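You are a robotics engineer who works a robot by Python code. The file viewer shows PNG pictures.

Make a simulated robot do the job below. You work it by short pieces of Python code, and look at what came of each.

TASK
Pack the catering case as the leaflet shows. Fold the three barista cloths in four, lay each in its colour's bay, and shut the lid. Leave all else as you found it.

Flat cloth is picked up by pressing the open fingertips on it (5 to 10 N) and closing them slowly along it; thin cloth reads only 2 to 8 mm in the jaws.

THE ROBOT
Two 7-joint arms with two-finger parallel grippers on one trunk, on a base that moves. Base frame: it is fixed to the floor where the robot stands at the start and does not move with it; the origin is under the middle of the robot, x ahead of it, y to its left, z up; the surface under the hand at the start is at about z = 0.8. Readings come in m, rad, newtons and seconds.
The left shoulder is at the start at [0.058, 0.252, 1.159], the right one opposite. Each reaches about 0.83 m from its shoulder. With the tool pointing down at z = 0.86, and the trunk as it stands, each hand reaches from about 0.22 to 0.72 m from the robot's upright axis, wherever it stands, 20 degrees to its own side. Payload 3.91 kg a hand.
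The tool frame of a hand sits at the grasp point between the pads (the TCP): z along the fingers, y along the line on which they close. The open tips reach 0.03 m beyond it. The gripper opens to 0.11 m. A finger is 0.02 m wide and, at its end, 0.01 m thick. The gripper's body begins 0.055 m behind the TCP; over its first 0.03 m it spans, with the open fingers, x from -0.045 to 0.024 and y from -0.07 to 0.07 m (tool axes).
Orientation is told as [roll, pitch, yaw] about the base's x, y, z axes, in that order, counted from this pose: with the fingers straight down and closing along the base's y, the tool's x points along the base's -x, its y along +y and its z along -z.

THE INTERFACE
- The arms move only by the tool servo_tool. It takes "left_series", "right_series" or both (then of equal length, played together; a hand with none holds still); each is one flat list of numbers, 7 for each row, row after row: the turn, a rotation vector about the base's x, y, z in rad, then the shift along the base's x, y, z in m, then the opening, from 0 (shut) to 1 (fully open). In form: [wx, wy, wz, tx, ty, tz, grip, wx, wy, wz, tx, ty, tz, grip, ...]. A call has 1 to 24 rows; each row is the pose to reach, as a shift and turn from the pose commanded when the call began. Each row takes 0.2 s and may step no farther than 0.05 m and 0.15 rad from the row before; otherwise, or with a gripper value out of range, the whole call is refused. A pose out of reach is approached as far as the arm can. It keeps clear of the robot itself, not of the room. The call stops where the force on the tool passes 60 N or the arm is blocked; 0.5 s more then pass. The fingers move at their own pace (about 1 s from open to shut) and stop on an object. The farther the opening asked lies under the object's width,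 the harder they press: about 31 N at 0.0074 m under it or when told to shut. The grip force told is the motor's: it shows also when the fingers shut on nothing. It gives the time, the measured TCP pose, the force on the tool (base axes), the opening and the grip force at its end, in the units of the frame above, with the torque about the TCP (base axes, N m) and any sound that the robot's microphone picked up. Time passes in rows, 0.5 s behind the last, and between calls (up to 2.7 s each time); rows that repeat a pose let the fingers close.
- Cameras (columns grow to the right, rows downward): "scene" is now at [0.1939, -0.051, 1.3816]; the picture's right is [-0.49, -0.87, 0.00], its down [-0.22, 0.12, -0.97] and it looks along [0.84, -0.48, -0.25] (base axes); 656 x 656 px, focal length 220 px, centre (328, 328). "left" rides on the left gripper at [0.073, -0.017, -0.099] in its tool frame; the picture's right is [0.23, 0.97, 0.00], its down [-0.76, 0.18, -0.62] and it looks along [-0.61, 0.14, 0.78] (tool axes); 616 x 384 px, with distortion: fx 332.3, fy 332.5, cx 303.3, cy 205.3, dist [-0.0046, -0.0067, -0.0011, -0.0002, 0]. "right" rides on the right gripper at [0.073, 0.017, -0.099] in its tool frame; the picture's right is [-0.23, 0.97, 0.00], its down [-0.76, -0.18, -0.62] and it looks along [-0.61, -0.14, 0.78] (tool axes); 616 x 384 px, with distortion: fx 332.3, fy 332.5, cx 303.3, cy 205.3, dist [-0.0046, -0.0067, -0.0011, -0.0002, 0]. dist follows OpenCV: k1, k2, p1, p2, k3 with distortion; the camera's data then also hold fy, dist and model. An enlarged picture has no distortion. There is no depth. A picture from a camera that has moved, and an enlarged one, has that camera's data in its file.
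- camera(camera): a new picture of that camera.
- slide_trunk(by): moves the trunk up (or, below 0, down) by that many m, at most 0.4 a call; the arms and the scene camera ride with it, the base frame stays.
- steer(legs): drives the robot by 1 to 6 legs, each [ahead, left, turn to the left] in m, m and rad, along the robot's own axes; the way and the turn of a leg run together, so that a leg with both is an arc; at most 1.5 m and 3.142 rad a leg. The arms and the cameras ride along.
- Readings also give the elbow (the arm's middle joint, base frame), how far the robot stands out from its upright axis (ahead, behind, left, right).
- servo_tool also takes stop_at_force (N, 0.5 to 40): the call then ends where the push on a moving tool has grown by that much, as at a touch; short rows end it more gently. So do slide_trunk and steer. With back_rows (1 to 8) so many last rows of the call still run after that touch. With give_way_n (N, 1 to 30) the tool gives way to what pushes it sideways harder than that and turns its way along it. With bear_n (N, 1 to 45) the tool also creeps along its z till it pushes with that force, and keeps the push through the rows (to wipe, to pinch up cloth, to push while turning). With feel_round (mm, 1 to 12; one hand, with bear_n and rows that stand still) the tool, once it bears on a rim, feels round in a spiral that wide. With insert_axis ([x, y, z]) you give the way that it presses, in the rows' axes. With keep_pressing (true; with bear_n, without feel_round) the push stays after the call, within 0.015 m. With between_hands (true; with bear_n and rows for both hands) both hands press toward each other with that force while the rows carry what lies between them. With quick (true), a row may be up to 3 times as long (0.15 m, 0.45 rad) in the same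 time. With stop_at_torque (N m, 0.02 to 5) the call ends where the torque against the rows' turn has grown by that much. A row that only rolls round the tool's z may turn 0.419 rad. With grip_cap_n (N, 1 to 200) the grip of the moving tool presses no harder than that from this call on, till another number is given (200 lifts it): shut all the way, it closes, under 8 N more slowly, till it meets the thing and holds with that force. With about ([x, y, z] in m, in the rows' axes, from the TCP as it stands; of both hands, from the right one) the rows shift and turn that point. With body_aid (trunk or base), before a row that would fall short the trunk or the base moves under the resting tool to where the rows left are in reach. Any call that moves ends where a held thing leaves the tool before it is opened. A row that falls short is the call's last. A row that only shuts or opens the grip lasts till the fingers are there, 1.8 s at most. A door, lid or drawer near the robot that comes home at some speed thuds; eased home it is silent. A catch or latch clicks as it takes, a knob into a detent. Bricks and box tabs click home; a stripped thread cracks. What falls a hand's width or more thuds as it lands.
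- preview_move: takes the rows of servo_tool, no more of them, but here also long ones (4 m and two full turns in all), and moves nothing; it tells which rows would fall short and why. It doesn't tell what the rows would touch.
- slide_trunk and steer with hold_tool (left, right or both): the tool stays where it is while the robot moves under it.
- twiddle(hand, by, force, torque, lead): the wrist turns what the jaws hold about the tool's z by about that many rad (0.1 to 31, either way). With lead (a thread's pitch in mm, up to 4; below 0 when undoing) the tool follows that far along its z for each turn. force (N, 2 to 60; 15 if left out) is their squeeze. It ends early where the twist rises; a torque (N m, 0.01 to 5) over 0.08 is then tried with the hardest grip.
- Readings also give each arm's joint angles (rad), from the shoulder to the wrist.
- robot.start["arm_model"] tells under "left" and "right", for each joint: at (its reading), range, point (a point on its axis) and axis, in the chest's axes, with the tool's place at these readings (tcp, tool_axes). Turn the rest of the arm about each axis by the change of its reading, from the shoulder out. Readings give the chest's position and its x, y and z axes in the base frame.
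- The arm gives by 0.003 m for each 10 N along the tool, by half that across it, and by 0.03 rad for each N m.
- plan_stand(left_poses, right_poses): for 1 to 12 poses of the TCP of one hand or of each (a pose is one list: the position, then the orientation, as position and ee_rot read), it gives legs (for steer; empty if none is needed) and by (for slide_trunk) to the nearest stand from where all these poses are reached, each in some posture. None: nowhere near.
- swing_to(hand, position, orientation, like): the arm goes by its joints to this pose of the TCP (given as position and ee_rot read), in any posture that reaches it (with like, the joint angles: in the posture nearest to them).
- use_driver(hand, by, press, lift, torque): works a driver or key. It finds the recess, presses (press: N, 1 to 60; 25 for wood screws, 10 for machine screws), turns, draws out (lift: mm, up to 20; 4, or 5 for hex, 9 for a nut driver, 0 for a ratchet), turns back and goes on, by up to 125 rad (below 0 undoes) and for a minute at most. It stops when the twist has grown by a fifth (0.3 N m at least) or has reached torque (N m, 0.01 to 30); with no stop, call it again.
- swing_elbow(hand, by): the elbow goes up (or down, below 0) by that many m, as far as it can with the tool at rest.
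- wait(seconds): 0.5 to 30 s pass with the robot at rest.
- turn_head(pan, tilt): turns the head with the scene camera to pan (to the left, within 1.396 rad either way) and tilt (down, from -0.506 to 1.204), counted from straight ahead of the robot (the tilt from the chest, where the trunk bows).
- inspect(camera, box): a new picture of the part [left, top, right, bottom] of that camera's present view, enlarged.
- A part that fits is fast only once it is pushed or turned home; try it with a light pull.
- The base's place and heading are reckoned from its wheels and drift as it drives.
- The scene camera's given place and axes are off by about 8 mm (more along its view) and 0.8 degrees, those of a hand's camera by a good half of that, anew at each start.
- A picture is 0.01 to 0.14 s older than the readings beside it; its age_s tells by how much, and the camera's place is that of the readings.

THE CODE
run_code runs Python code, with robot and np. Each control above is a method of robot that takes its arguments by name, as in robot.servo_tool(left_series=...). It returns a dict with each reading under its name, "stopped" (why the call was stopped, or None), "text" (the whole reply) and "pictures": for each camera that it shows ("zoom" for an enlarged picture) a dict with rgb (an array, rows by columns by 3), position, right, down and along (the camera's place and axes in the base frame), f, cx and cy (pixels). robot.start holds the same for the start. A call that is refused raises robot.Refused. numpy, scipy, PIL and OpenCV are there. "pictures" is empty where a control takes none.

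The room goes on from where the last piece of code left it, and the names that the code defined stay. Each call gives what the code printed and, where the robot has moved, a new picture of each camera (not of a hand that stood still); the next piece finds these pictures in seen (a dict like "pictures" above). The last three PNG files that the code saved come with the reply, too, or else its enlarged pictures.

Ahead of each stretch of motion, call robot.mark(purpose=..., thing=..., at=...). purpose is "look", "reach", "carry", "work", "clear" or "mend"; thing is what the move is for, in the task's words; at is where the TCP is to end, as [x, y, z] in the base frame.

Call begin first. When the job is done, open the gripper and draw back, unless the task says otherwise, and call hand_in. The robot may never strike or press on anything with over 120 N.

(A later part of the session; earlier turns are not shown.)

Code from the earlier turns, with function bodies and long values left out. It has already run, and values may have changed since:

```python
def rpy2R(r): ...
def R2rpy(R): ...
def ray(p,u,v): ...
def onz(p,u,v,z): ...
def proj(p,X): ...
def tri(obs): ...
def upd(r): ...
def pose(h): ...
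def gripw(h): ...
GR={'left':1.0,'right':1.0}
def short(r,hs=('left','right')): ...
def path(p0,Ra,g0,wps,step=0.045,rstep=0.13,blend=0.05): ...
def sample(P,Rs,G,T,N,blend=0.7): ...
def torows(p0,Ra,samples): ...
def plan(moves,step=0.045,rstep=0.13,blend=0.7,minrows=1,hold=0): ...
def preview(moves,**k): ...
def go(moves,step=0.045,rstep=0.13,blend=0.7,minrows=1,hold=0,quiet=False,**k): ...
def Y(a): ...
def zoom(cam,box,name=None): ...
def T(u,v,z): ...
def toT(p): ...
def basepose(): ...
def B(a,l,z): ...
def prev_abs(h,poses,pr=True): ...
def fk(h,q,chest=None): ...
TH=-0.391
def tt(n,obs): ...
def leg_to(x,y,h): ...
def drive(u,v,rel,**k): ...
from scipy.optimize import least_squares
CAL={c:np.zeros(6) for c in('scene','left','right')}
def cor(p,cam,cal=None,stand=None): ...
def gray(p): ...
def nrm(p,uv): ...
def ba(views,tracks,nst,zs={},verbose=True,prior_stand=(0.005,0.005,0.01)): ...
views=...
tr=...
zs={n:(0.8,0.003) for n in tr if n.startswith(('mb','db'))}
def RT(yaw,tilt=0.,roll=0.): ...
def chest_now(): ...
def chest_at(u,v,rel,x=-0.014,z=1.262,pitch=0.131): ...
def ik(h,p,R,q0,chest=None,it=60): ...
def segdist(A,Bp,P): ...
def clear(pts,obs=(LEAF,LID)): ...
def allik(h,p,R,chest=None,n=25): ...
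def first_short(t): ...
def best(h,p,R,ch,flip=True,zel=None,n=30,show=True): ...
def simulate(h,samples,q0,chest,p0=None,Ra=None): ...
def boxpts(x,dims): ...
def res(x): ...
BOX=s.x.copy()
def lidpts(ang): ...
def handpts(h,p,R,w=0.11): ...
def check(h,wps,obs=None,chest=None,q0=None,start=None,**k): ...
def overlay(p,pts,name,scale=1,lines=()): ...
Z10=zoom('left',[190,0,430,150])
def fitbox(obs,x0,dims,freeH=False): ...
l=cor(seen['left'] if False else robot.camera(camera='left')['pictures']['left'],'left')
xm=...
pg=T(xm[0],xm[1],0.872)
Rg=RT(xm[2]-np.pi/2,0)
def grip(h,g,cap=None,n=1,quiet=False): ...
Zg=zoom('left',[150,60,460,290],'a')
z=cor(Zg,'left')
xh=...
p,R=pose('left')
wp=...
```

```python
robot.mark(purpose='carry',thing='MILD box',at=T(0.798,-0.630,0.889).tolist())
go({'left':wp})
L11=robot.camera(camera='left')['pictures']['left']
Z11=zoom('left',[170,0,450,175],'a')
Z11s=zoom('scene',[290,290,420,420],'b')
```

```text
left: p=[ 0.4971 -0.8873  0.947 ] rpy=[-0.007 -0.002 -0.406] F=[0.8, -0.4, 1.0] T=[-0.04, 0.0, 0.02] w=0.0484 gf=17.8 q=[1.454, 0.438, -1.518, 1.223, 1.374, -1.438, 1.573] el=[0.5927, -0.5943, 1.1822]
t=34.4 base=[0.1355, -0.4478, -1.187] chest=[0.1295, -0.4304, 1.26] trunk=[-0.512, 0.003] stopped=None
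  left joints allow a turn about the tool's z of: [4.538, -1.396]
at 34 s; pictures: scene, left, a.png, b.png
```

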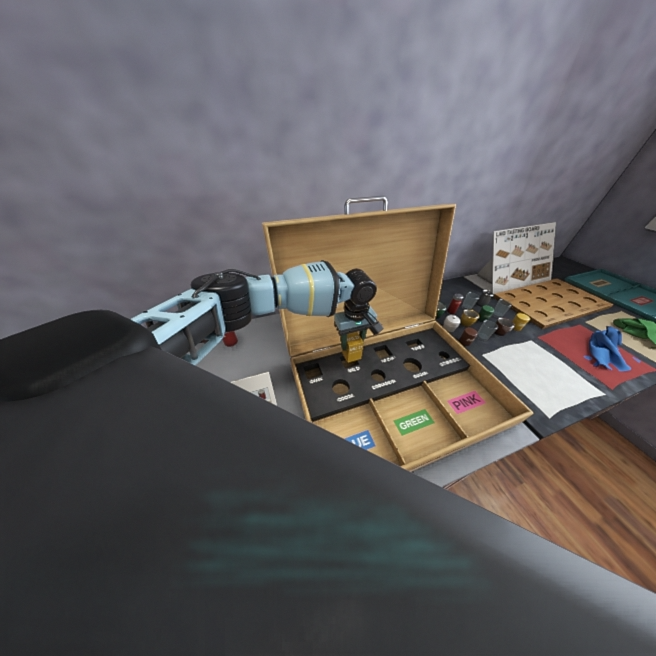

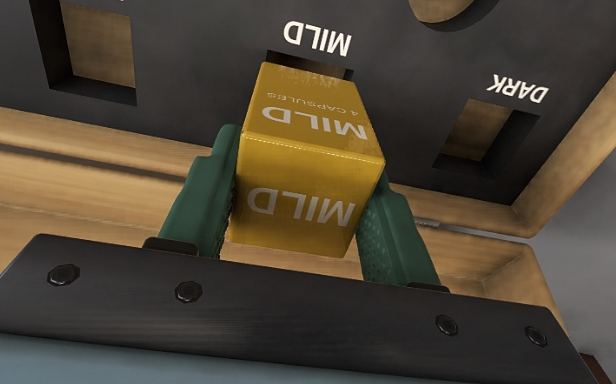

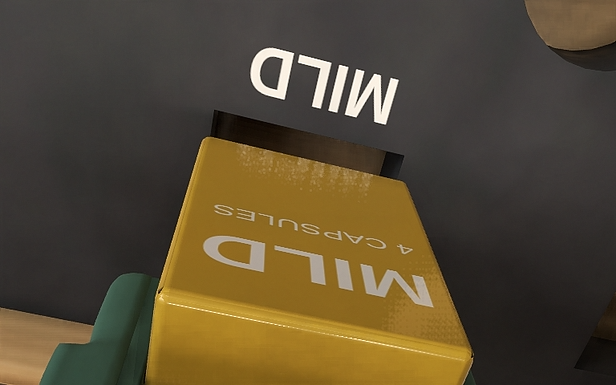

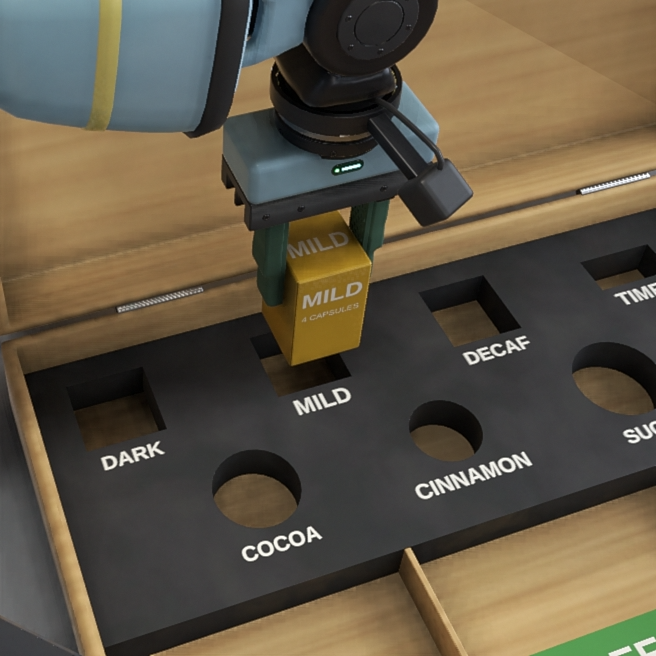

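```python
views={k:(p,c,2 if s==0 else s) for k,(p,c,s) in views.items()}
views.update(Z11=(Z11,'left',0),L11=(L11,'left',0),Z11s=(Z11s,'scene',0),Z10=(Z10,'left',0))
tr['pkNL']=[o for o in tr['pkNL'] if o[0]!='Z8c'];tr['pkFL']=[o for o in tr['pkFL'] if o[0]!='Z8c']
def add(v,**k):
    for n,(a,b) in k.items(): tr.setdefault(n,[]).append((v,a,b))
add('Z11',pmNR=(214,109),pmNL=(404,154),hbNR=(203,137),hbNL=(405,180),hNR=(158,290),hNL=(473,352))
add('L11',pkNL=(541,117),pkNR=(470,97),pkFR=(431,168),pkFL=(497,181),pdNL=(131,16),pdFL=(137,106),pdFR=(50,91))
add('Z11s',pkFL=(66,383),pkFR=(143,366),pkNR=(166,431),pkNL=(82,452),pmFL=(250,340),pmNL=(276,398),pmNR=(351,377),pdFL=(419,292),pdFR=(483,276),pdNR=(521,328),pdNL=(451,346),cocoap=(257,488),cinnp=(446,431),hbNL=(293,365),hbNR=(360,347),hNL=(289,275),hNR=(370,260))
add('Z10',mNL=(277/1.5,242/1.5),mFL=(632/1.5,320/1.5),mNR=(236/1.5,561/1.5),mbNL=(318/1.5,116/1.5))
cal,X,VC=ba(views,tr,3,zs);CAL.update(cal)
for n in X:
    if n[0] in 'ph' or n.endswith('p'): print(n,toT(X[n]))
p,R=pose('left');print(toT(p),R2rpy(R)-[0,0,TH])
for n in('hbNL','hbNR','hNL','hNR'): print(n,R.T@(X[n]-p))
```

```text
rms 0.6257495539172085 n 241
scene [ 0.0018  0.0023 -0.0054  0.0003  0.0106 -0.0047] sd [0.0022 0.0019 0.0021 0.0018 0.002  0.0019]
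left [-0.0009  0.0018  0.0032  0.0006 -0.0009 -0.0036] sd [0.0024 0.0021 0.002  0.0014 0.0014 0.0017]
right [-0.0012 -0.0011  0.0017  0.0014  0.0027  0.0128] sd [0.0028 0.0029 0.0025 0.002  0.0019 0.0018]
stands [ 0.0026  0.0007 -0.0057 -0.0001 -0.0004  0.0009]
  bad pmNL Z5 [2.1456 0.0229]
  bad pdNL Z5 [2.1171 0.5682]
  bad lidTL S6 [ 3.127  -0.7132]
  bad caseFL Z6r [2.3659 1.7083]
  bad caseFL Z5r [1.6817 3.0626]
  bad hNL Z11s [1.6757 2.6804]
pkNL [ 0.7768 -0.4716  0.84  ]
pkFL [ 0.8286 -0.4731  0.8423]
pkNR [ 0.7752 -0.5242  0.8391]
pkFR [ 0.829  -0.5258  0.84  ]
pmNL [ 0.7752 -0.6015  0.8386]
pmNR [ 0.7746 -0.6549  0.8389]
pmFL [ 0.8264 -0.6028  0.8396]
pmFR [ 0.8229 -0.6528  0.8434]
pdNL [ 0.774  -0.732   0.8385]
pdNR [ 0.773  -0.7848  0.8399]
pdFR [ 0.8262 -0.7868  0.8391]
pdFL [ 0.8264 -0.7337  0.839 ]
ptFL [ 0.8132 -0.8621  0.8392]
ptFR [ 0.8125 -0.9191  0.8402]
ptNR [ 0.7828 -0.9174  0.8407]
ptNL [ 0.7858 -0.862   0.838 ]
cocoap [ 0.716  -0.5629  0.8388]
cinnp [ 0.7146 -0.6924  0.8397]
stirp [ 0.7138 -0.9554  0.839 ]
sugp [ 0.7126 -0.8226  0.84  ]
hanL [ 0.9755 -0.663   1.2847]
hanR [ 0.9728 -0.7744  1.2845]
hingeL [ 0.8532 -0.5471  0.8731]
hingeR [ 0.8514 -0.908   0.8707]
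hbNR [ 0.7721 -0.6548  0.8737]
hbNL [ 0.7708 -0.6074  0.8768]
hNR [ 0.7695 -0.6533  0.9556]
hNL [ 0.7725 -0.6049  0.9503]
[ 0.7977 -0.6309  0.947 ] [-0.007 -0.002 -0.015]
hbNL [0.0274 0.0235 0.07  ]
hbNR [ 0.0254 -0.0238  0.0734]
hNL [ 0.0256  0.0255 -0.0035]
hNR [ 0.0279 -0.0229 -0.0085]
at 34 s; pictures: none, as the robot has not moved
```

```python
z=VC['Z11'];ZF=0.839
a=[toT(onz(z,*uv,ZF)) for uv in((214,109),(404,154))];b=[toT(onz(z,*uv,0.874)) for uv in((203,137),(405,180))]
print(a,b);d=np.mean(a,0)-np.mean(b,0)+[0.002,0,0];print(d)
p,R=pose('left');pt=toT(p)+[d[0],d[1],0];Rp=RT(-0.012)
print(pt)
```

```text
[array([ 0.7746, -0.6549,  0.839 ]), array([ 0.7751, -0.6017,  0.839 ])] [array([ 0.772 , -0.6547,  0.874 ]), array([ 0.7717, -0.6068,  0.874 ])]
[ 0.005   0.0025 -0.035 ]
[ 0.8027 -0.6284  0.947 ]
at 34 s; pictures: none, as the robot has not moved
```

```python
go({'left':[(T(pt[0],pt[1],0.920),Rp)]},step=0.02,quiet=True)
r=go({'left':[(T(pt[0],pt[1],0.878),Rp)]},step=0.005,stop_at_force=5)
print(toT(pose('left')[0]))
```

```text
left: p=[ 0.5037 -0.8857  0.8856] rpy=[ 0.002  0.004 -0.406] F=[-0.3, 0.9, -0.4] T=[-0.01, 0.02, 0.0] w=0.0484 gf=18.2 q=[1.358, 0.394, -1.524, 1.096, 1.325, -1.353, 1.506] el=[0.5778, -0.5967, 1.1498]
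t=37.5 base=[0.1356, -0.4479, -1.187] chest=[0.1295, -0.4306, 1.2599] trunk=[-0.512, 0.003] stopped=stopped in row 9 (left hand): the force on the tool changed by as much as was asked; the commanded pose now lies on the row's line, as far along as the tool got
  left joints allow a turn about the tool's z of: [4.538, -1.571]
  stopped in row 9 (left hand): the force on the tool changed by as much as was asked; the commanded pose now lies on the row's line, as far along as the tool got
[ 0.8032 -0.6269  0.8856]
at 38 s; pictures: scene, left
```

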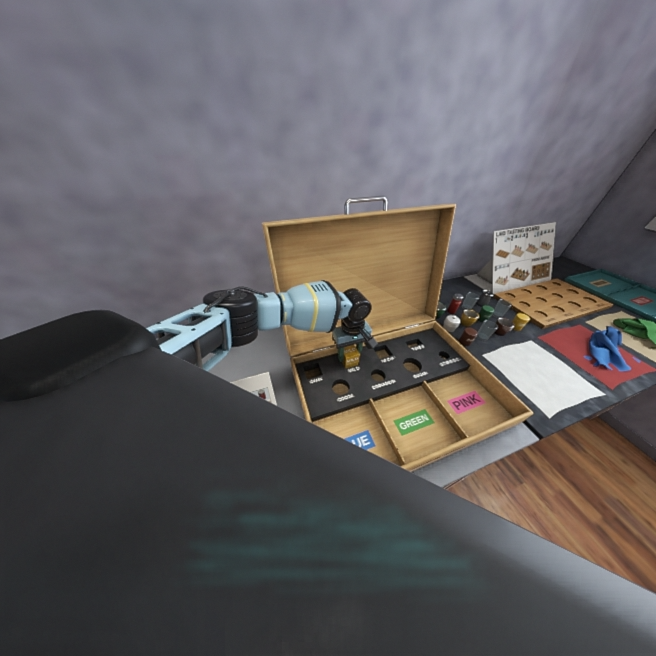

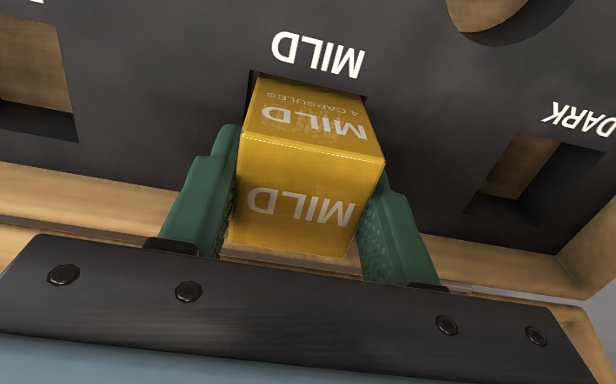

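```python
def back(p,R,d): return p-R[:,2]*d
Rd=RT(-0.136,0.4);pd=T(1.1285,-0.139,0.872)
p,R=pose('left')
wp=[(p+[0,0,0.07],None,0.7),(T(0.80,-0.56,1.03),None,0.7),(T(0.81,-0.38,1.05),RT(-0.05,0.1),0.7),(T(0.98,-0.16,1.02),RT(-0.136,0.35),0.75),(back(pd,Rd,0.085),Rd,0.75)]
GR['left']=0.65
check('left',wp+[(pd,Rd,0.7)])
GR['left']=0
```

```text
rows 19 hand/arm clearance {'leaf': (0.068, 0.064), 'lid': (0.037, 0.078), 'wall': (0.036, 0.08)} max err 0.0001 q end [ 1.2   1.19 -1.62  0.76  1.73 -0.7   0.24] elbow [ 0.7834 -0.0738  1.1826]
at 38 s; pictures: none, as the robot has not moved
```

```python
robot.mark(purpose='clear',thing='MILD box',at=(p+[0,0,0.07]).tolist())
grip('left',0.65,quiet=True)
robot.mark(purpose='reach',thing='DARK box',at=pd.tolist())
go({'left':wp})
Z12=zoom('left',[170,0,450,175],'a');L12=robot.camera(camera='left')['pictures']['left']
P=boxpts(BOX[6:9],BOX[9:12]);overlay(cor(L12,'left'),P.values(),'b',2)
```

```text
left: p=[ 0.9603 -0.542   0.9512] rpy=[-0.001 -0.398 -0.529] F=[-0.9, 0.2, -1.0] T=[0.0, 0.02, -0.02] w=0.0824 gf=0.0 q=[1.25, 1.452, -1.475, 1.203, 1.456, -0.86, 0.496] el=[0.6972, -0.2962, 1.2308]
t=42.5 base=[0.1355, -0.4478, -1.187] chest=[0.1296, -0.4308, 1.2599] trunk=[-0.512, 0.003] stopped=None
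  left joints allow a turn about the tool's z of: [3.491, -2.443]
at 42 s; pictures: scene, left, a.png, b.png
```

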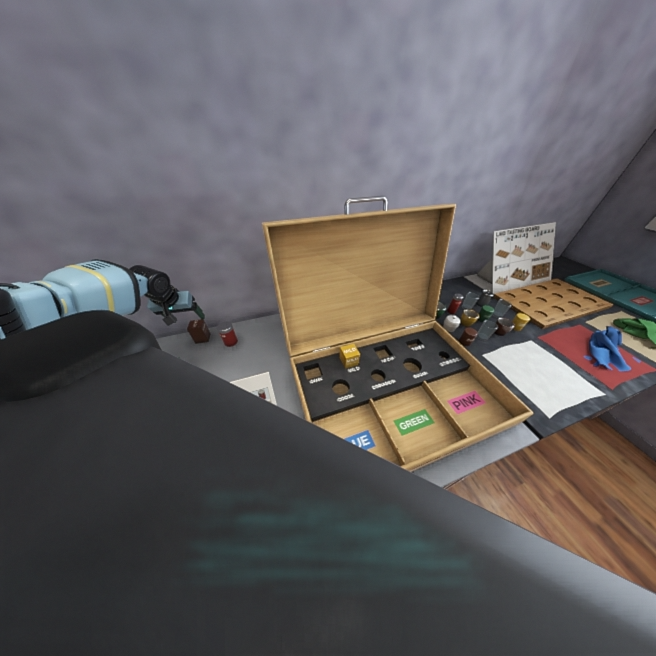

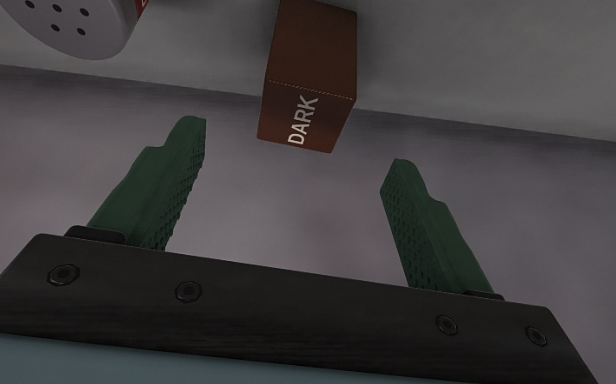

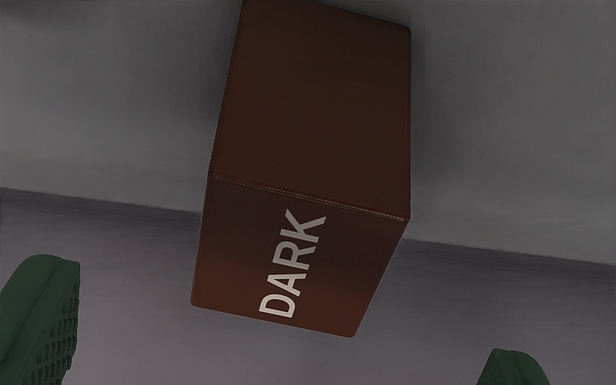

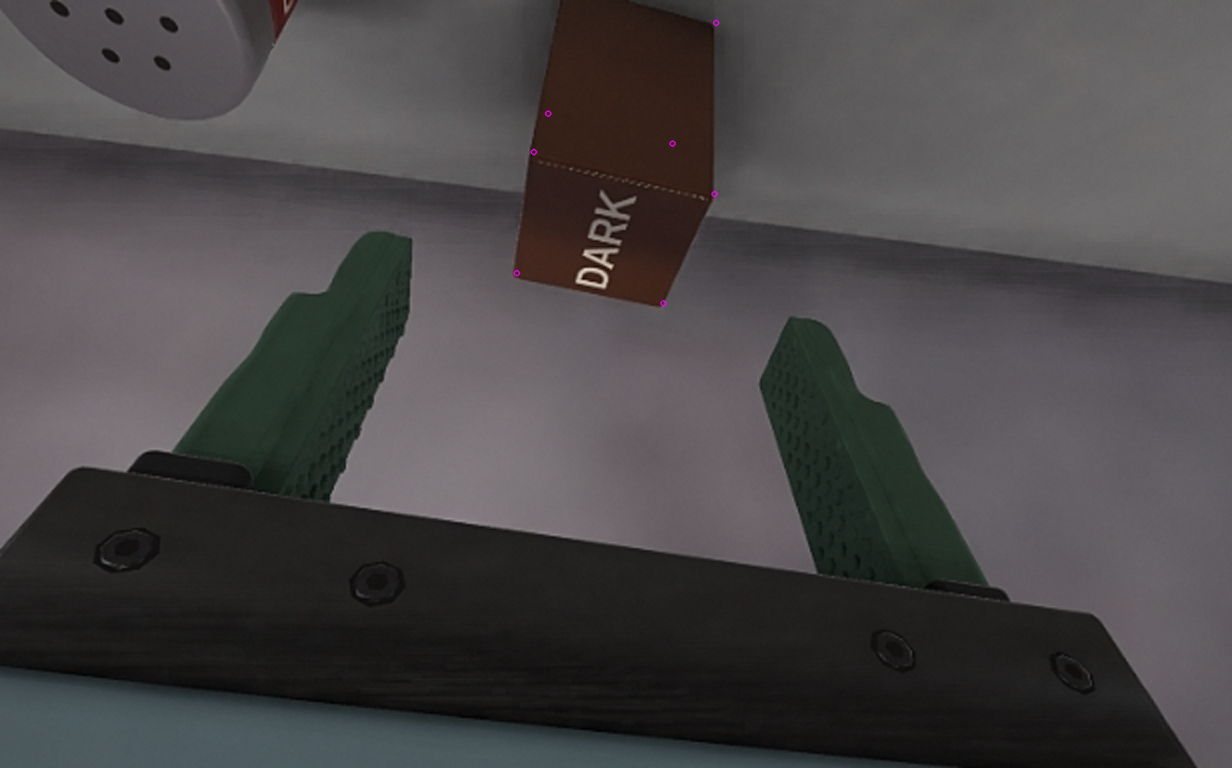

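```python
z=cor(Z12,'left');DIM=[0.0486,0.0486,0.079]
xd=fitbox([(z,'NR',208,174),(z,'NL',411,219),(z,'FR',190,305),(z,'FL',355,339),(z,'bNL',412,27)],BOX[6:9],DIM,True)
Rd=RT(xd[2],0.4);pd=T(xd[0]-0.005*np.cos(xd[2]),xd[1]-0.005*np.sin(xd[2]),0.872)
go({'left':[(back(pd,Rd,0.045),Rd,0.72),(pd,Rd,0.68)]},step=0.03,quiet=True)
grip('left',0.0,20)
Z13=zoom('left',[150,40,460,290],'a')
Rk=RT(-np.pi/2-0.012,0.4)
wp=[(pd+T(-0.01,0,0.07),None),(T(1.03,-0.15,1.02),RT(-0.4,0.4)),(T(0.86,-0.28,1.05),RT(-1.1,0.4)),(T(0.805,-0.44,1.03),Rk),(T(0.8024,-0.4937,0.945),Rk)]
check('left',wp)
```

```text
fit [ 1.1298 -0.1383 -0.1359  0.0799] rms 1.3204341393021009
left: p=[ 0.9866 -0.5552  0.8728] rpy=[-0.003 -0.404 -0.519] F=[0.6, -0.7, 0.3] T=[0.0, 0.01, -0.01] w=0.0487 gf=18.4 q=[1.11, 1.21, -1.456, 0.799, 1.628, -0.719, 0.276] el=[0.693, -0.3561, 1.1787]
t=44.8 base=[0.1356, -0.4478, -1.187] chest=[0.1296, -0.4308, 1.2599] trunk=[-0.511, 0.003] stopped=None
  left joints allow a turn about the tool's z of: [3.142, -2.618]
rows 16 hand/arm clearance {'leaf': (0.07, 0.084), 'lid': (0.018, 0.055), 'wall': (0.047, 0.088)} max err 0.0 q end [ 1.25  1.06 -1.42  1.89  1.26 -1.01  0.07] elbow [ 0.7951 -0.1168  1.1783]
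at 45 s; pictures: scene, left, a.png
```

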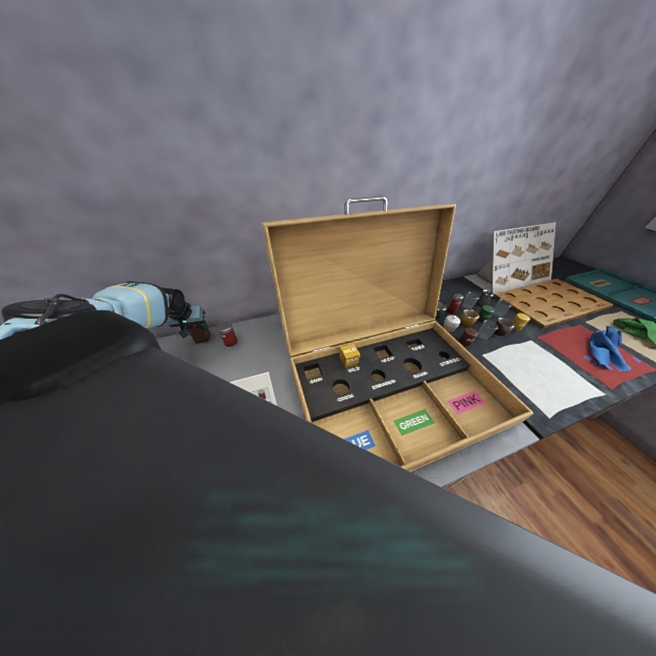

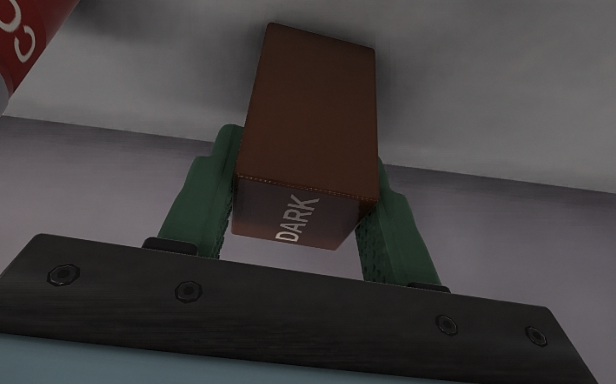

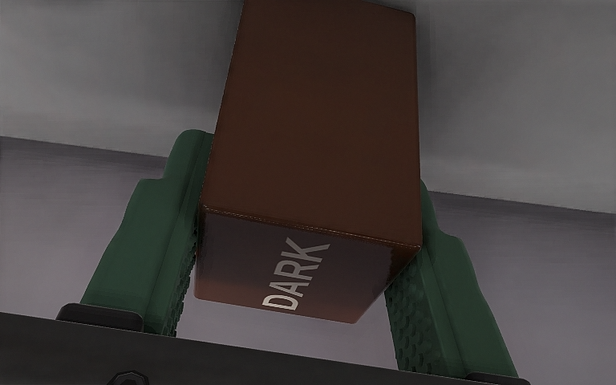

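```python
L13=robot.camera(camera='left')['pictures']['left'];l=cor(L13,'left');p,R=pose('left')
for uv in((36,234),(547,307),(0,272),(596,383)):
    o,d=ray(l,*uv);o=R.T@(o-p);d=R.T@d;print(o+d*(0.024-o[0])/d[0])
z=cor(Z13,'left')
xh=fitbox([(z,'NR',200,206),(z,'NL',423,249),(z,'FR',194,297),(z,'FL',355,325),(z,'bNL',415,13),(l,'bNR',269,22)],xd[:3],DIM,True)
HB=R.T@(T(xh[0],xh[1],0.8)-p);print(HB,'target',toT(T(0.8024,-0.4987,0.8125)-Rk@HB))
```

```text
[ 0.024  -0.0566 -0.0573]
[ 0.024   0.0524 -0.0564]
[ 0.024  -0.0569 -0.0664]
[ 0.024   0.0522 -0.0737]
fit [ 1.1283 -0.1399 -0.1345  0.0795] rms 0.7932056977053165
[ 0.0241 -0.0018  0.0689] target [ 0.8043 -0.4941  0.8853]
at 45 s; pictures: none, as the robot has not moved
```

```python
def handpts(h,p,R,w=0.11):
    sg=-1 if h=='left' else 1
    o=[([0,s*(w/2+0.006),z],0.012) for s in(-1,1) for z in(0.02,0,-0.02,-0.04)]
    o+=[([x,y,z],0.018) for x in(-0.028,0.007) for y in(-0.04,0,0.04) for z in(-0.072,-0.09)]
    o+=[([0.08,sg*0.018,-0.108],0.03),([0,0,-0.125],0.045),([0,0,-0.19],0.052)]
    return np.array([p+R@np.array(a) for a,_ in o]),np.array([b for _,b in o])
wp[-1]=(T(0.803,-0.4941,0.938),Rk)
robot.mark(purpose='carry',thing='DARK box',at=T(0.803,-0.4941,0.885).tolist())
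go({'left':wp})
Z14=zoom('left',[170,0,450,200],'a')
Z14s=zoom('scene',[270,300,380,410],'b')
```

```text
left: p=[ 0.5549 -0.7632  0.9388] rpy=[ 0.002 -0.397 -1.976] F=[0.2, 0.0, -0.5] T=[0.0, 0.03, 0.04] w=0.0487 gf=16.6 q=[1.244, 1.054, -1.429, 1.883, 1.246, -0.998, 0.065] el=[0.6892, -0.4125, 1.1762]
t=48.6 base=[0.1355, -0.4478, -1.187] chest=[0.1295, -0.4303, 1.2599] trunk=[-0.511, 0.003] stopped=None
  left joints allow a turn about the tool's z of: [3.142, -2.967]
at 49 s; pictures: scene, left, a.png, b.png
```

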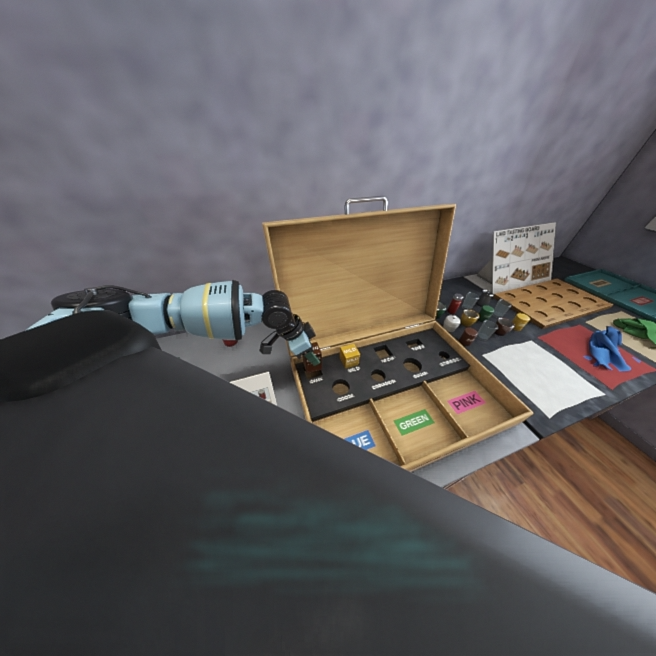

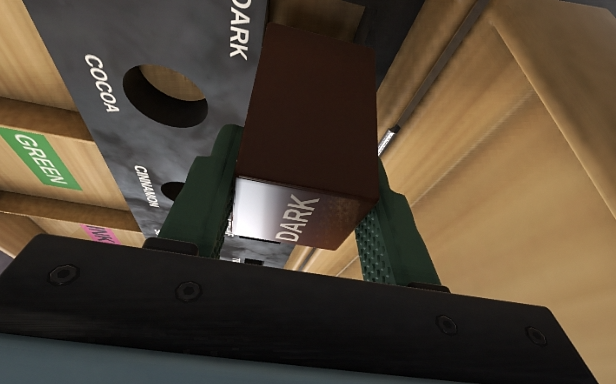

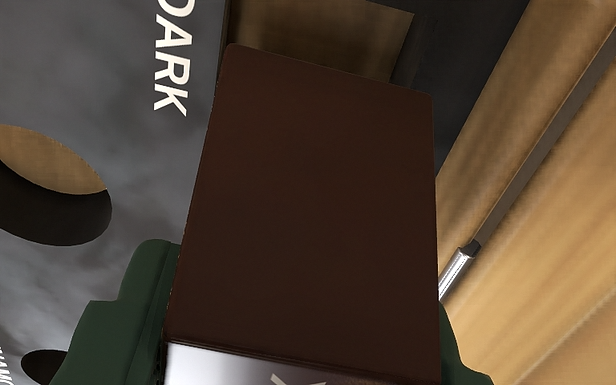

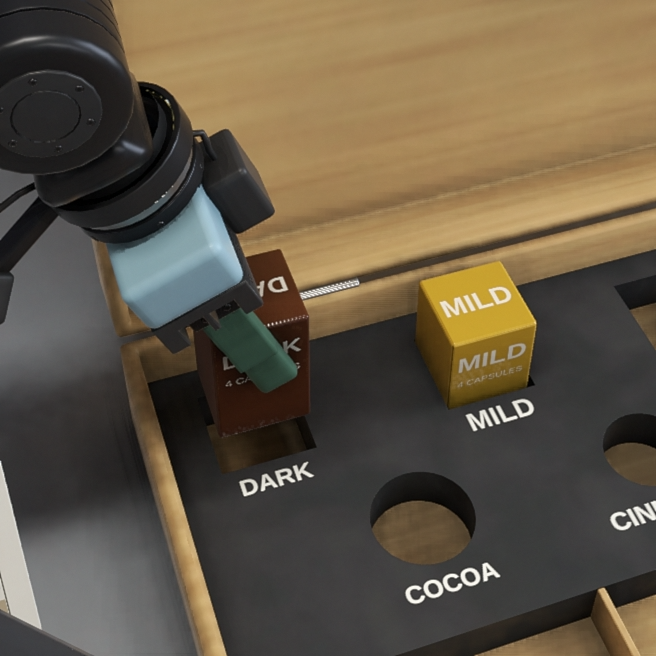

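```python
p,R=pose('left');zb=(p+R@HB)[2];print(toT(p),zb)
z=cor(Z14,'left');s_=cor(Z14s,'scene')
print('L pocket',[toT(onz(z,*uv,ZF)) for uv in((228,2),(217,80),(428,15),(412,88))]);print('L box',[toT(onz(z,*uv,zb)) for uv in((227,43),(433,95))])
print('S pocket',[toT(onz(s_,*uv,ZF)) for uv in((219,473),(317,447))]);print('S box',[toT(onz(s_,*uv,zb)) for uv in((222,437),(308,415))])
print('cocoa',toT(onz(cor(seen['left'],'left'),165,96,ZF)),toT(onz(s_,423,518,ZF)))
```

```text
[ 0.8039 -0.4941  0.9388] 0.8659591094416822
L pocket [array([ 0.7753, -0.4811,  0.839 ]), array([ 0.7746, -0.5034,  0.839 ]), array([ 0.8249, -0.472 ,  0.839 ]), array([ 0.8282, -0.492 ,  0.839 ])]
L box [array([ 0.7779, -0.4742,  0.866 ]), array([ 0.8267, -0.4747,  0.866 ])]
S pocket [array([ 0.777 , -0.4712,  0.839 ]), array([ 0.7752, -0.5257,  0.839 ])]
S box [array([ 0.7797, -0.4752,  0.866 ]), array([ 0.778 , -0.5219,  0.866 ])]
cocoa [ 0.7143 -0.5601  0.839 ] [ 0.7153 -0.5633  0.839 ]
at 49 s; pictures: none, as the robot has not moved
```

```python
pt=toT(p)+[-0.001,0,0]
r=go({'left':[(T(pt[0],pt[1],0.878),Rk)]},step=0.005,stop_at_force=5)
print(toT(pose('left')[0]))
```

```text
left: p=[ 0.5542 -0.7644  0.9133] rpy=[ 0.003 -0.395 -1.974] F=[0.1, -0.6, 0.1] T=[0.0, 0.02, -0.01] w=0.0487 gf=17.0 q=[1.199, 1.026, -1.44, 1.838, 1.213, -0.953, 0.054] el=[0.6871, -0.4193, 1.1632]
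t=50.5 base=[0.1356, -0.4479, -1.187] chest=[0.1296, -0.4308, 1.2598] trunk=[-0.511, 0.003] stopped=stopped in row 7 (left hand): the force on the tool changed by as much as was asked; the commanded pose now lies on the row's line, as far along as the tool got
  left joints allow a turn about the tool's z of: [3.142, -2.967]
  stopped in row 7 (left hand): the force on the tool changed by as much as was asked; the commanded pose now lies on the row's line, as far along as the tool got
[ 0.8037 -0.4955  0.9133]
at 51 s; pictures: scene, left
```

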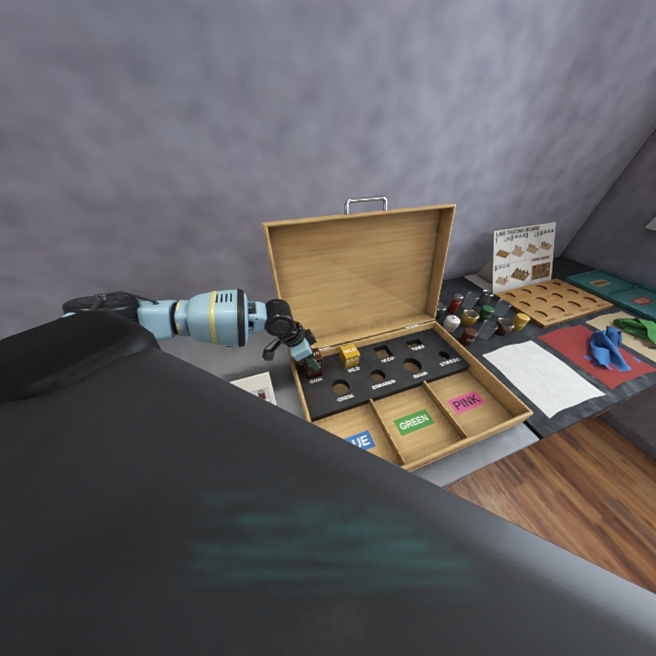

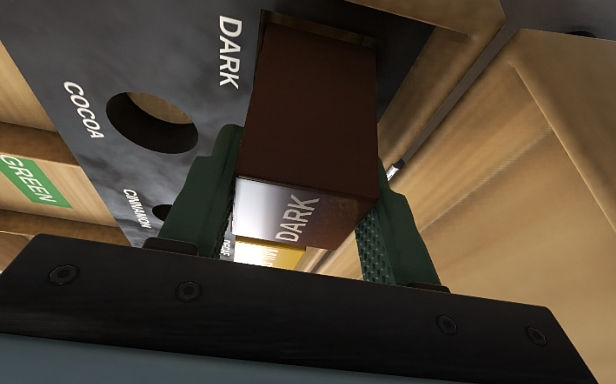

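```python
Z15=zoom('left',[240,0,400,80],'a');Z15s=zoom('scene',[290,345,340,395],'b')
```

```text
at 51 s; pictures: a.png, b.png
```

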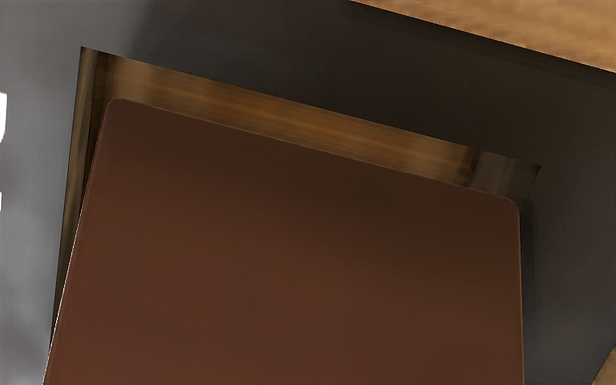

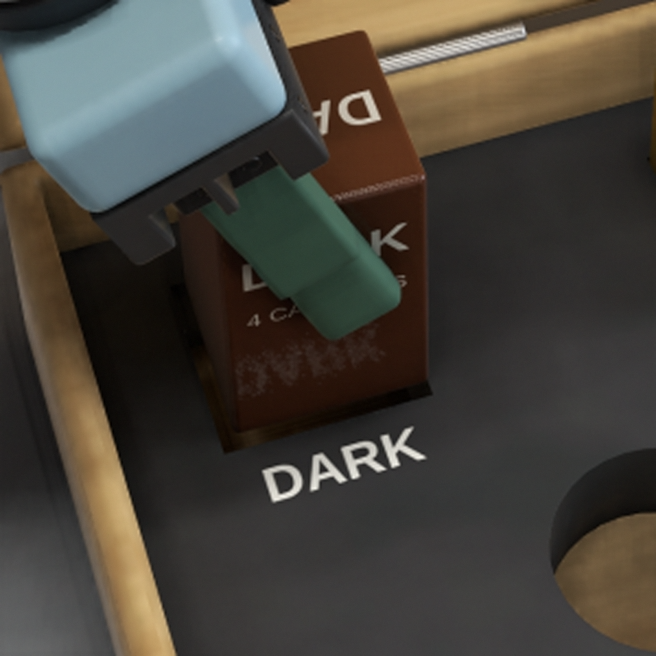

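```python
z=cor(Z15,'left')
a=np.array([toT(onz(z,*uv,ZF)) for uv in((81,46),(542,166))]);b=np.array([toT(onz(z,*uv,ZF+0.001)) for uv in((108,95),(519,201))]);print(a,b)
gap=(a[:,1]-b[:,1]).mean();du=a[:,0].mean()-b[:,0].mean();print(gap,du)
p,R=pose('left');pt=toT(p)+[du,gap-0.002,0]
r=go({'left':[(T(pt[0],pt[1],0.9145),Rk),(T(pt[0],pt[1],0.9135),Rk),(T(pt[0],pt[1],0.878),Rk)]},step=0.003,blend=0.3,stop_at_force=5)
print(toT(pose('left')[0]))
```

```text
[[ 0.7761 -0.4713  0.839 ]
 [ 0.8291 -0.472   0.839 ]] [[ 0.7796 -0.4754  0.84  ]
 [ 0.828  -0.4761  0.84  ]]
0.0041180589381989985 -0.0012022491074010766
left: p=[ 0.5556 -0.7618  0.885 ] rpy=[-0.001 -0.405 -1.973] F=[0.2, -0.2, 0.3] T=[0.04, -0.01, 0.03] w=0.0487 gf=16.8 q=[1.145, 1.011, -1.449, 1.794, 1.182, -0.89, 0.038] el=[0.6827, -0.4143, 1.1547]
t=53.9 base=[0.1355, -0.4478, -1.187] chest=[0.1295, -0.4307, 1.2598] trunk=[-0.511, 0.003] stopped=stopped in row 14 (left hand): the force on the tool changed by as much as was asked; the commanded pose now lies on the row's line, as far along as the tool got
  left joints allow a turn about the tool's z of: [3.142, -3.142]
  stopped in row 14 (left hand): the force on the tool changed by as much as was asked; the commanded pose now lies on the row's line, as far along as the tool got
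[ 0.804  -0.4926  0.885 ]
at 54 s; pictures: scene, left
```

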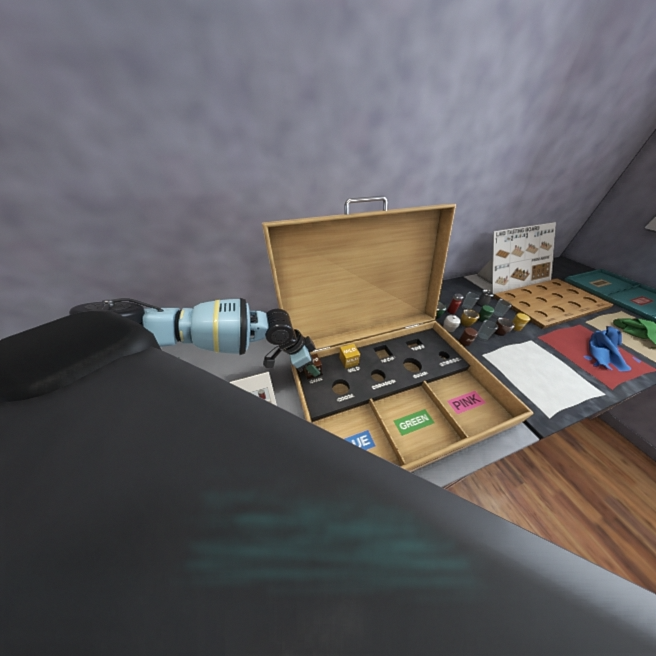

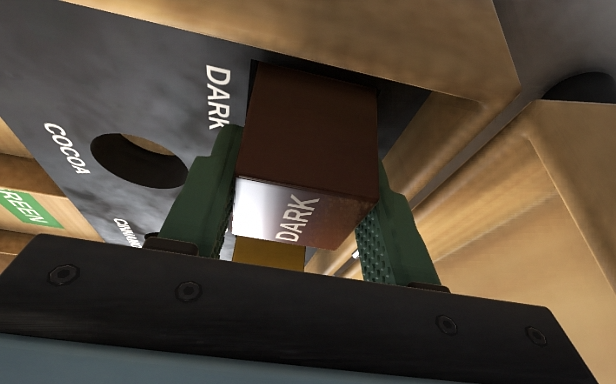

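```python
def handpts(h,p,R,w=0.11):
    sg=-1 if h=='left' else 1
    o=[([0,s*(w/2+0.006),z],0.012) for s in(-1,1) for z in(0.02,0,-0.02,-0.04)]
    o+=[([x,y,z],0.018) for x in(-0.028,0.007) for y in(-0.04,0,0.04) for z in(-0.072,-0.09)]
    o+=[([0.08,sg*0.018,-0.108],0.03),([-0.06,0,-0.115],0.028),([0,0,-0.125],0.045),([0,0,-0.19],0.052)]
    return np.array([p+R@np.array(a) for a,_ in o]),np.array([b for _,b in o])
p,R=pose('left')
Rd=RT(-0.312,0.4);pd=T(0.952,-0.070,0.872)
wp=[(back(p,R,0.075),None,0.65),(T(0.81,-0.38,1.02),RT(-1.3,0.4),0.7),(T(0.88,-0.14,1.01),RT(-0.5,0.4),0.75),(back(pd,Rd,0.085),Rd,0.75)]
check('left',wp+[(pd,Rd,0.7)])
```

```text
rows 15 hand/arm clearance {'leaf': (0.059, 0.073), 'lid': (0.01, 0.045), 'wall': (0.2, 0.253)} max err 0.0 q end [ 1.17  1.74 -1.83  1.66  1.25 -0.43  0.67] elbow [0.6956 0.0666 1.2655]
at 54 s; pictures: none, as the robot has not moved
```

```python
print('foam back',toT(onz(VC['Z11s'],30,371,ZF)),toT(onz(VC['Z11s'],600,226,ZF)))
wp=[(back(p,R,0.05),None,0.5),(back(p,R,0.08),None,0.52),(T(0.81,-0.38,1.02),RT(-1.3,0.4),0.7),(T(0.88,-0.14,1.01),RT(-0.5,0.4),0.75),(back(pd,Rd,0.085),Rd,0.75)]
robot.mark(purpose='clear',thing='DARK box',at=back(p,R,0.08).tolist())
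grip('left',0.5,quiet=False)
robot.mark(purpose='reach',thing='DECAF box',at=pd.tolist())
go({'left':wp})
Z16=zoom('left',[170,0,450,175],'a');L16=robot.camera(camera='left')['pictures']['left']
```

```text
foam back [ 0.8506 -0.4536  0.839 ] [ 0.8407 -0.8975  0.839 ]
left: p=[ 0.5554 -0.7633  0.884 ] rpy=[-0.003 -0.405 -1.973] F=[-0.8, -0.5, -0.4] T=[-0.02, 0.0, 0.02] w=0.0546 gf=0.1 q=[1.145, 1.009, -1.449, 1.791, 1.183, -0.89, 0.037] el=[0.681, -0.4151, 1.1539]
t=54.6 base=[0.1356, -0.4478, -1.187] chest=[0.1296, -0.4308, 1.2598] trunk=[-0.511, 0.003] stopped=None
  left joints allow a turn about the tool's z of: [3.142, -3.142]
left: p=[ 0.8258 -0.4065  0.9496] rpy=[-0.003 -0.4   -0.701] F=[-0.2, -0.7, -0.6] T=[0.01, 0.01, -0.01] w=0.0814 gf=0.1 q=[1.164, 1.979, -1.679, 1.906, 1.306, -0.572, 0.602] el=[0.6321, -0.1529, 1.3075]
t=57.8 base=[0.1355, -0.4478, -1.187] chest=[0.1295, -0.4324, 1.2603] trunk=[-0.511, 0.003] stopped=None
  left joints allow a turn about the tool's z of: [6.283, -2.443]
at 58 s; pictures: scene, left, a.png
```

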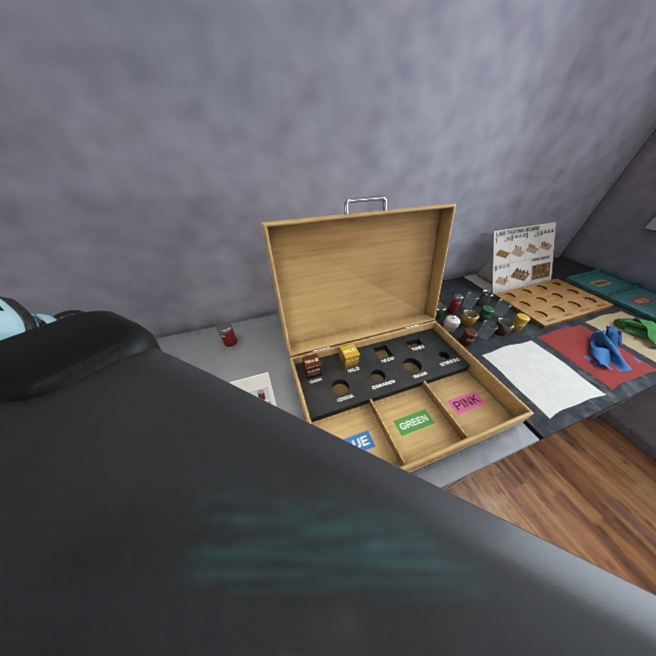

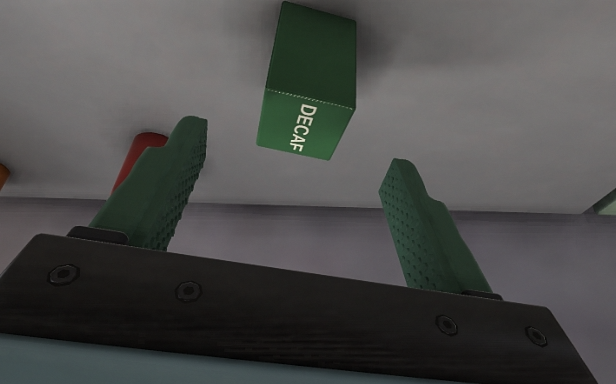

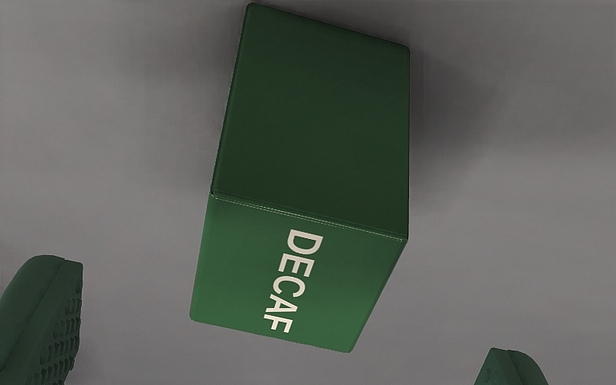

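```python
z=cor(Z16,'left')
xd=fitbox([(z,'NR',209,193),(z,'NL',409,239),(z,'FR',189,319),(z,'FL',350,354),(z,'bNL',410,47),(z,'bNR',247,2)],BOX[3:6],DIM,True)
Rd=RT(xd[2],0.4);pd=T(xd[0]-0.005*np.cos(xd[2]),xd[1]-0.005*np.sin(xd[2]),0.872)+Rd[:,1]*0.002
go({'left':[(back(pd,Rd,0.045),Rd,0.72),(pd,Rd,0.68)]},step=0.03,quiet=True)
grip('left',0.0,20)
Z17=zoom('left',[150,10,460,290],'a')
wp=[(pd+T(-0.005,0,0.07),None),(T(0.90,-0.14,1.01),RT(-0.6,0.4)),(T(0.83,-0.30,1.06),RT(-1.2,0.4)),(T(0.80,-0.50,1.05),Rk),(T(0.80,-0.72,1.01),Rk),(T(0.8005,-0.754,0.938),Rk)]
check('left',wp+[(T(0.8005,-0.754,0.885),Rk)])
```

```text
fit [ 0.9551 -0.0709 -0.3216  0.079 ] rms 1.164474783409234
left: p=[ 0.8553 -0.4248  0.8731] rpy=[ 0.007 -0.399 -0.719] F=[-0.9, -0.1, -0.4] T=[0.03, 0.0, 0.01] w=0.0486 gf=17.3 q=[1.115, 1.751, -1.784, 1.663, 1.267, -0.417, 0.649] el=[0.6688, -0.2057, 1.2729]
t=60.4 base=[0.1355, -0.4478, -1.187] chest=[0.1306, -0.4328, 1.2593] trunk=[-0.511, 0.003] stopped=None
  left joints allow a turn about the tool's z of: [3.665, -2.443]
rows 22 hand/arm clearance {'leaf': (0.083, 0.019), 'lid': (0.033, 0.075), 'wall': (0.202, 0.255)} max err 0.0 q end [ 1.29  0.15 -1.32  0.73  1.26 -1.   -0.27] elbow [ 0.7107 -0.3931  1.1286]
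at 60 s; pictures: scene, left, a.png
```

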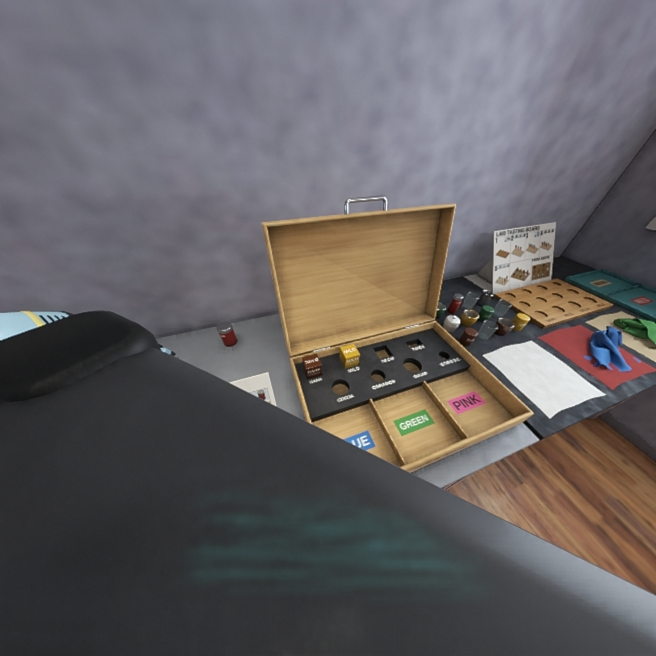

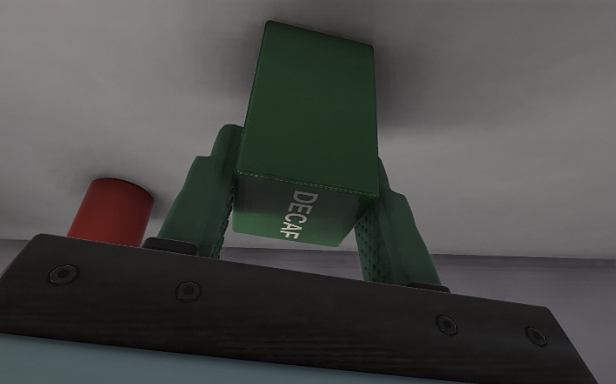

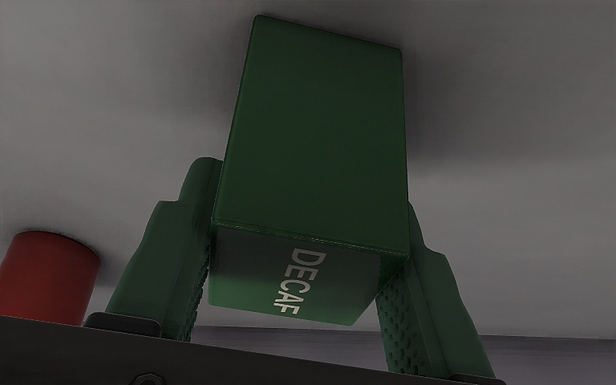

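```python
p,R=pose('left');z=cor(Z17,'left')
xh=fitbox([(z,'NR',211,218),(z,'NL',410,256),(z,'FR',208,302),(z,'FL',351,326),(z,'bNL',403,50),(z,'bNR',254,13)],xd[:3],DIM,True)
HB=R.T@(T(xh[0],xh[1],0.8)-p);HB[1]=0;tg=toT(T(0.7999,-0.7593,0.8125)-Rk@HB);print(HB,tg)
wp[-1]=(T(tg[0],tg[1],0.945),Rk)
robot.mark(purpose='carry',thing='DECAF box',at=T(*tg).tolist())
go({'left':wp})
r=upd(robot.swing_elbow(hand='left',by=0.05));short(r,['left']);print(toT(np.array(r['left_elbow'])))
Z18=zoom('left',[170,0,450,200],'a')
Z18s=zoom('scene',[330,300,430,400],'b')
check('left',[(T(*tg),Rk)])
```

```text
fit [ 0.9559 -0.07   -0.3195  0.0782] rms 0.8335862863099144
[0.0246 0.     0.0689] [ 0.7999 -0.7552  0.8856]
left: p=[ 0.452  -1.0036  0.9456] rpy=[ 0.001 -0.398 -1.969] F=[0.2, -0.2, -0.8] T=[0.03, -0.04, 0.04] w=0.0486 gf=16.8 q=[1.37, 0.215, -1.323, 0.871, 1.278, -1.094, -0.169] el=[0.5286, -0.6328, 1.1605]
t=64.9 base=[0.1355, -0.4479, -1.187] chest=[0.1301, -0.4314, 1.2609] trunk=[-0.511, 0.003] stopped=None
  left joints allow a turn about the tool's z of: [2.793, -3.316]
left: p=[ 0.4536 -1.0019  0.944 ] rpy=[ 0.001 -0.399 -1.975] F=[0.2, -0.2, 0.4] T=[-0.02, 0.01, 0.0] w=0.0486 gf=16.5 q=[1.574, 0.22, -1.817, 0.874, 1.714, -0.881, -0.159] el=[0.5332, -0.6433, 1.2061]
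t=66.2 base=[0.1355, -0.4478, -1.187] chest=[0.1305, -0.4317, 1.2605] trunk=[-0.511, 0.003] stopped=None
[ 0.7381 -0.3915  1.2061]
rows 2 hand/arm clearance {'leaf': (0.261, 0.058), 'lid': (0.033, 0.081), 'wall': (0.331, 0.333)} max err 0.0 q end [ 1.46  0.14 -1.81  0.7   1.72 -0.82 -0.26] elbow [ 0.7171 -0.4045  1.1688]
at 66 s; pictures: scene, left, a.png, b.png
```

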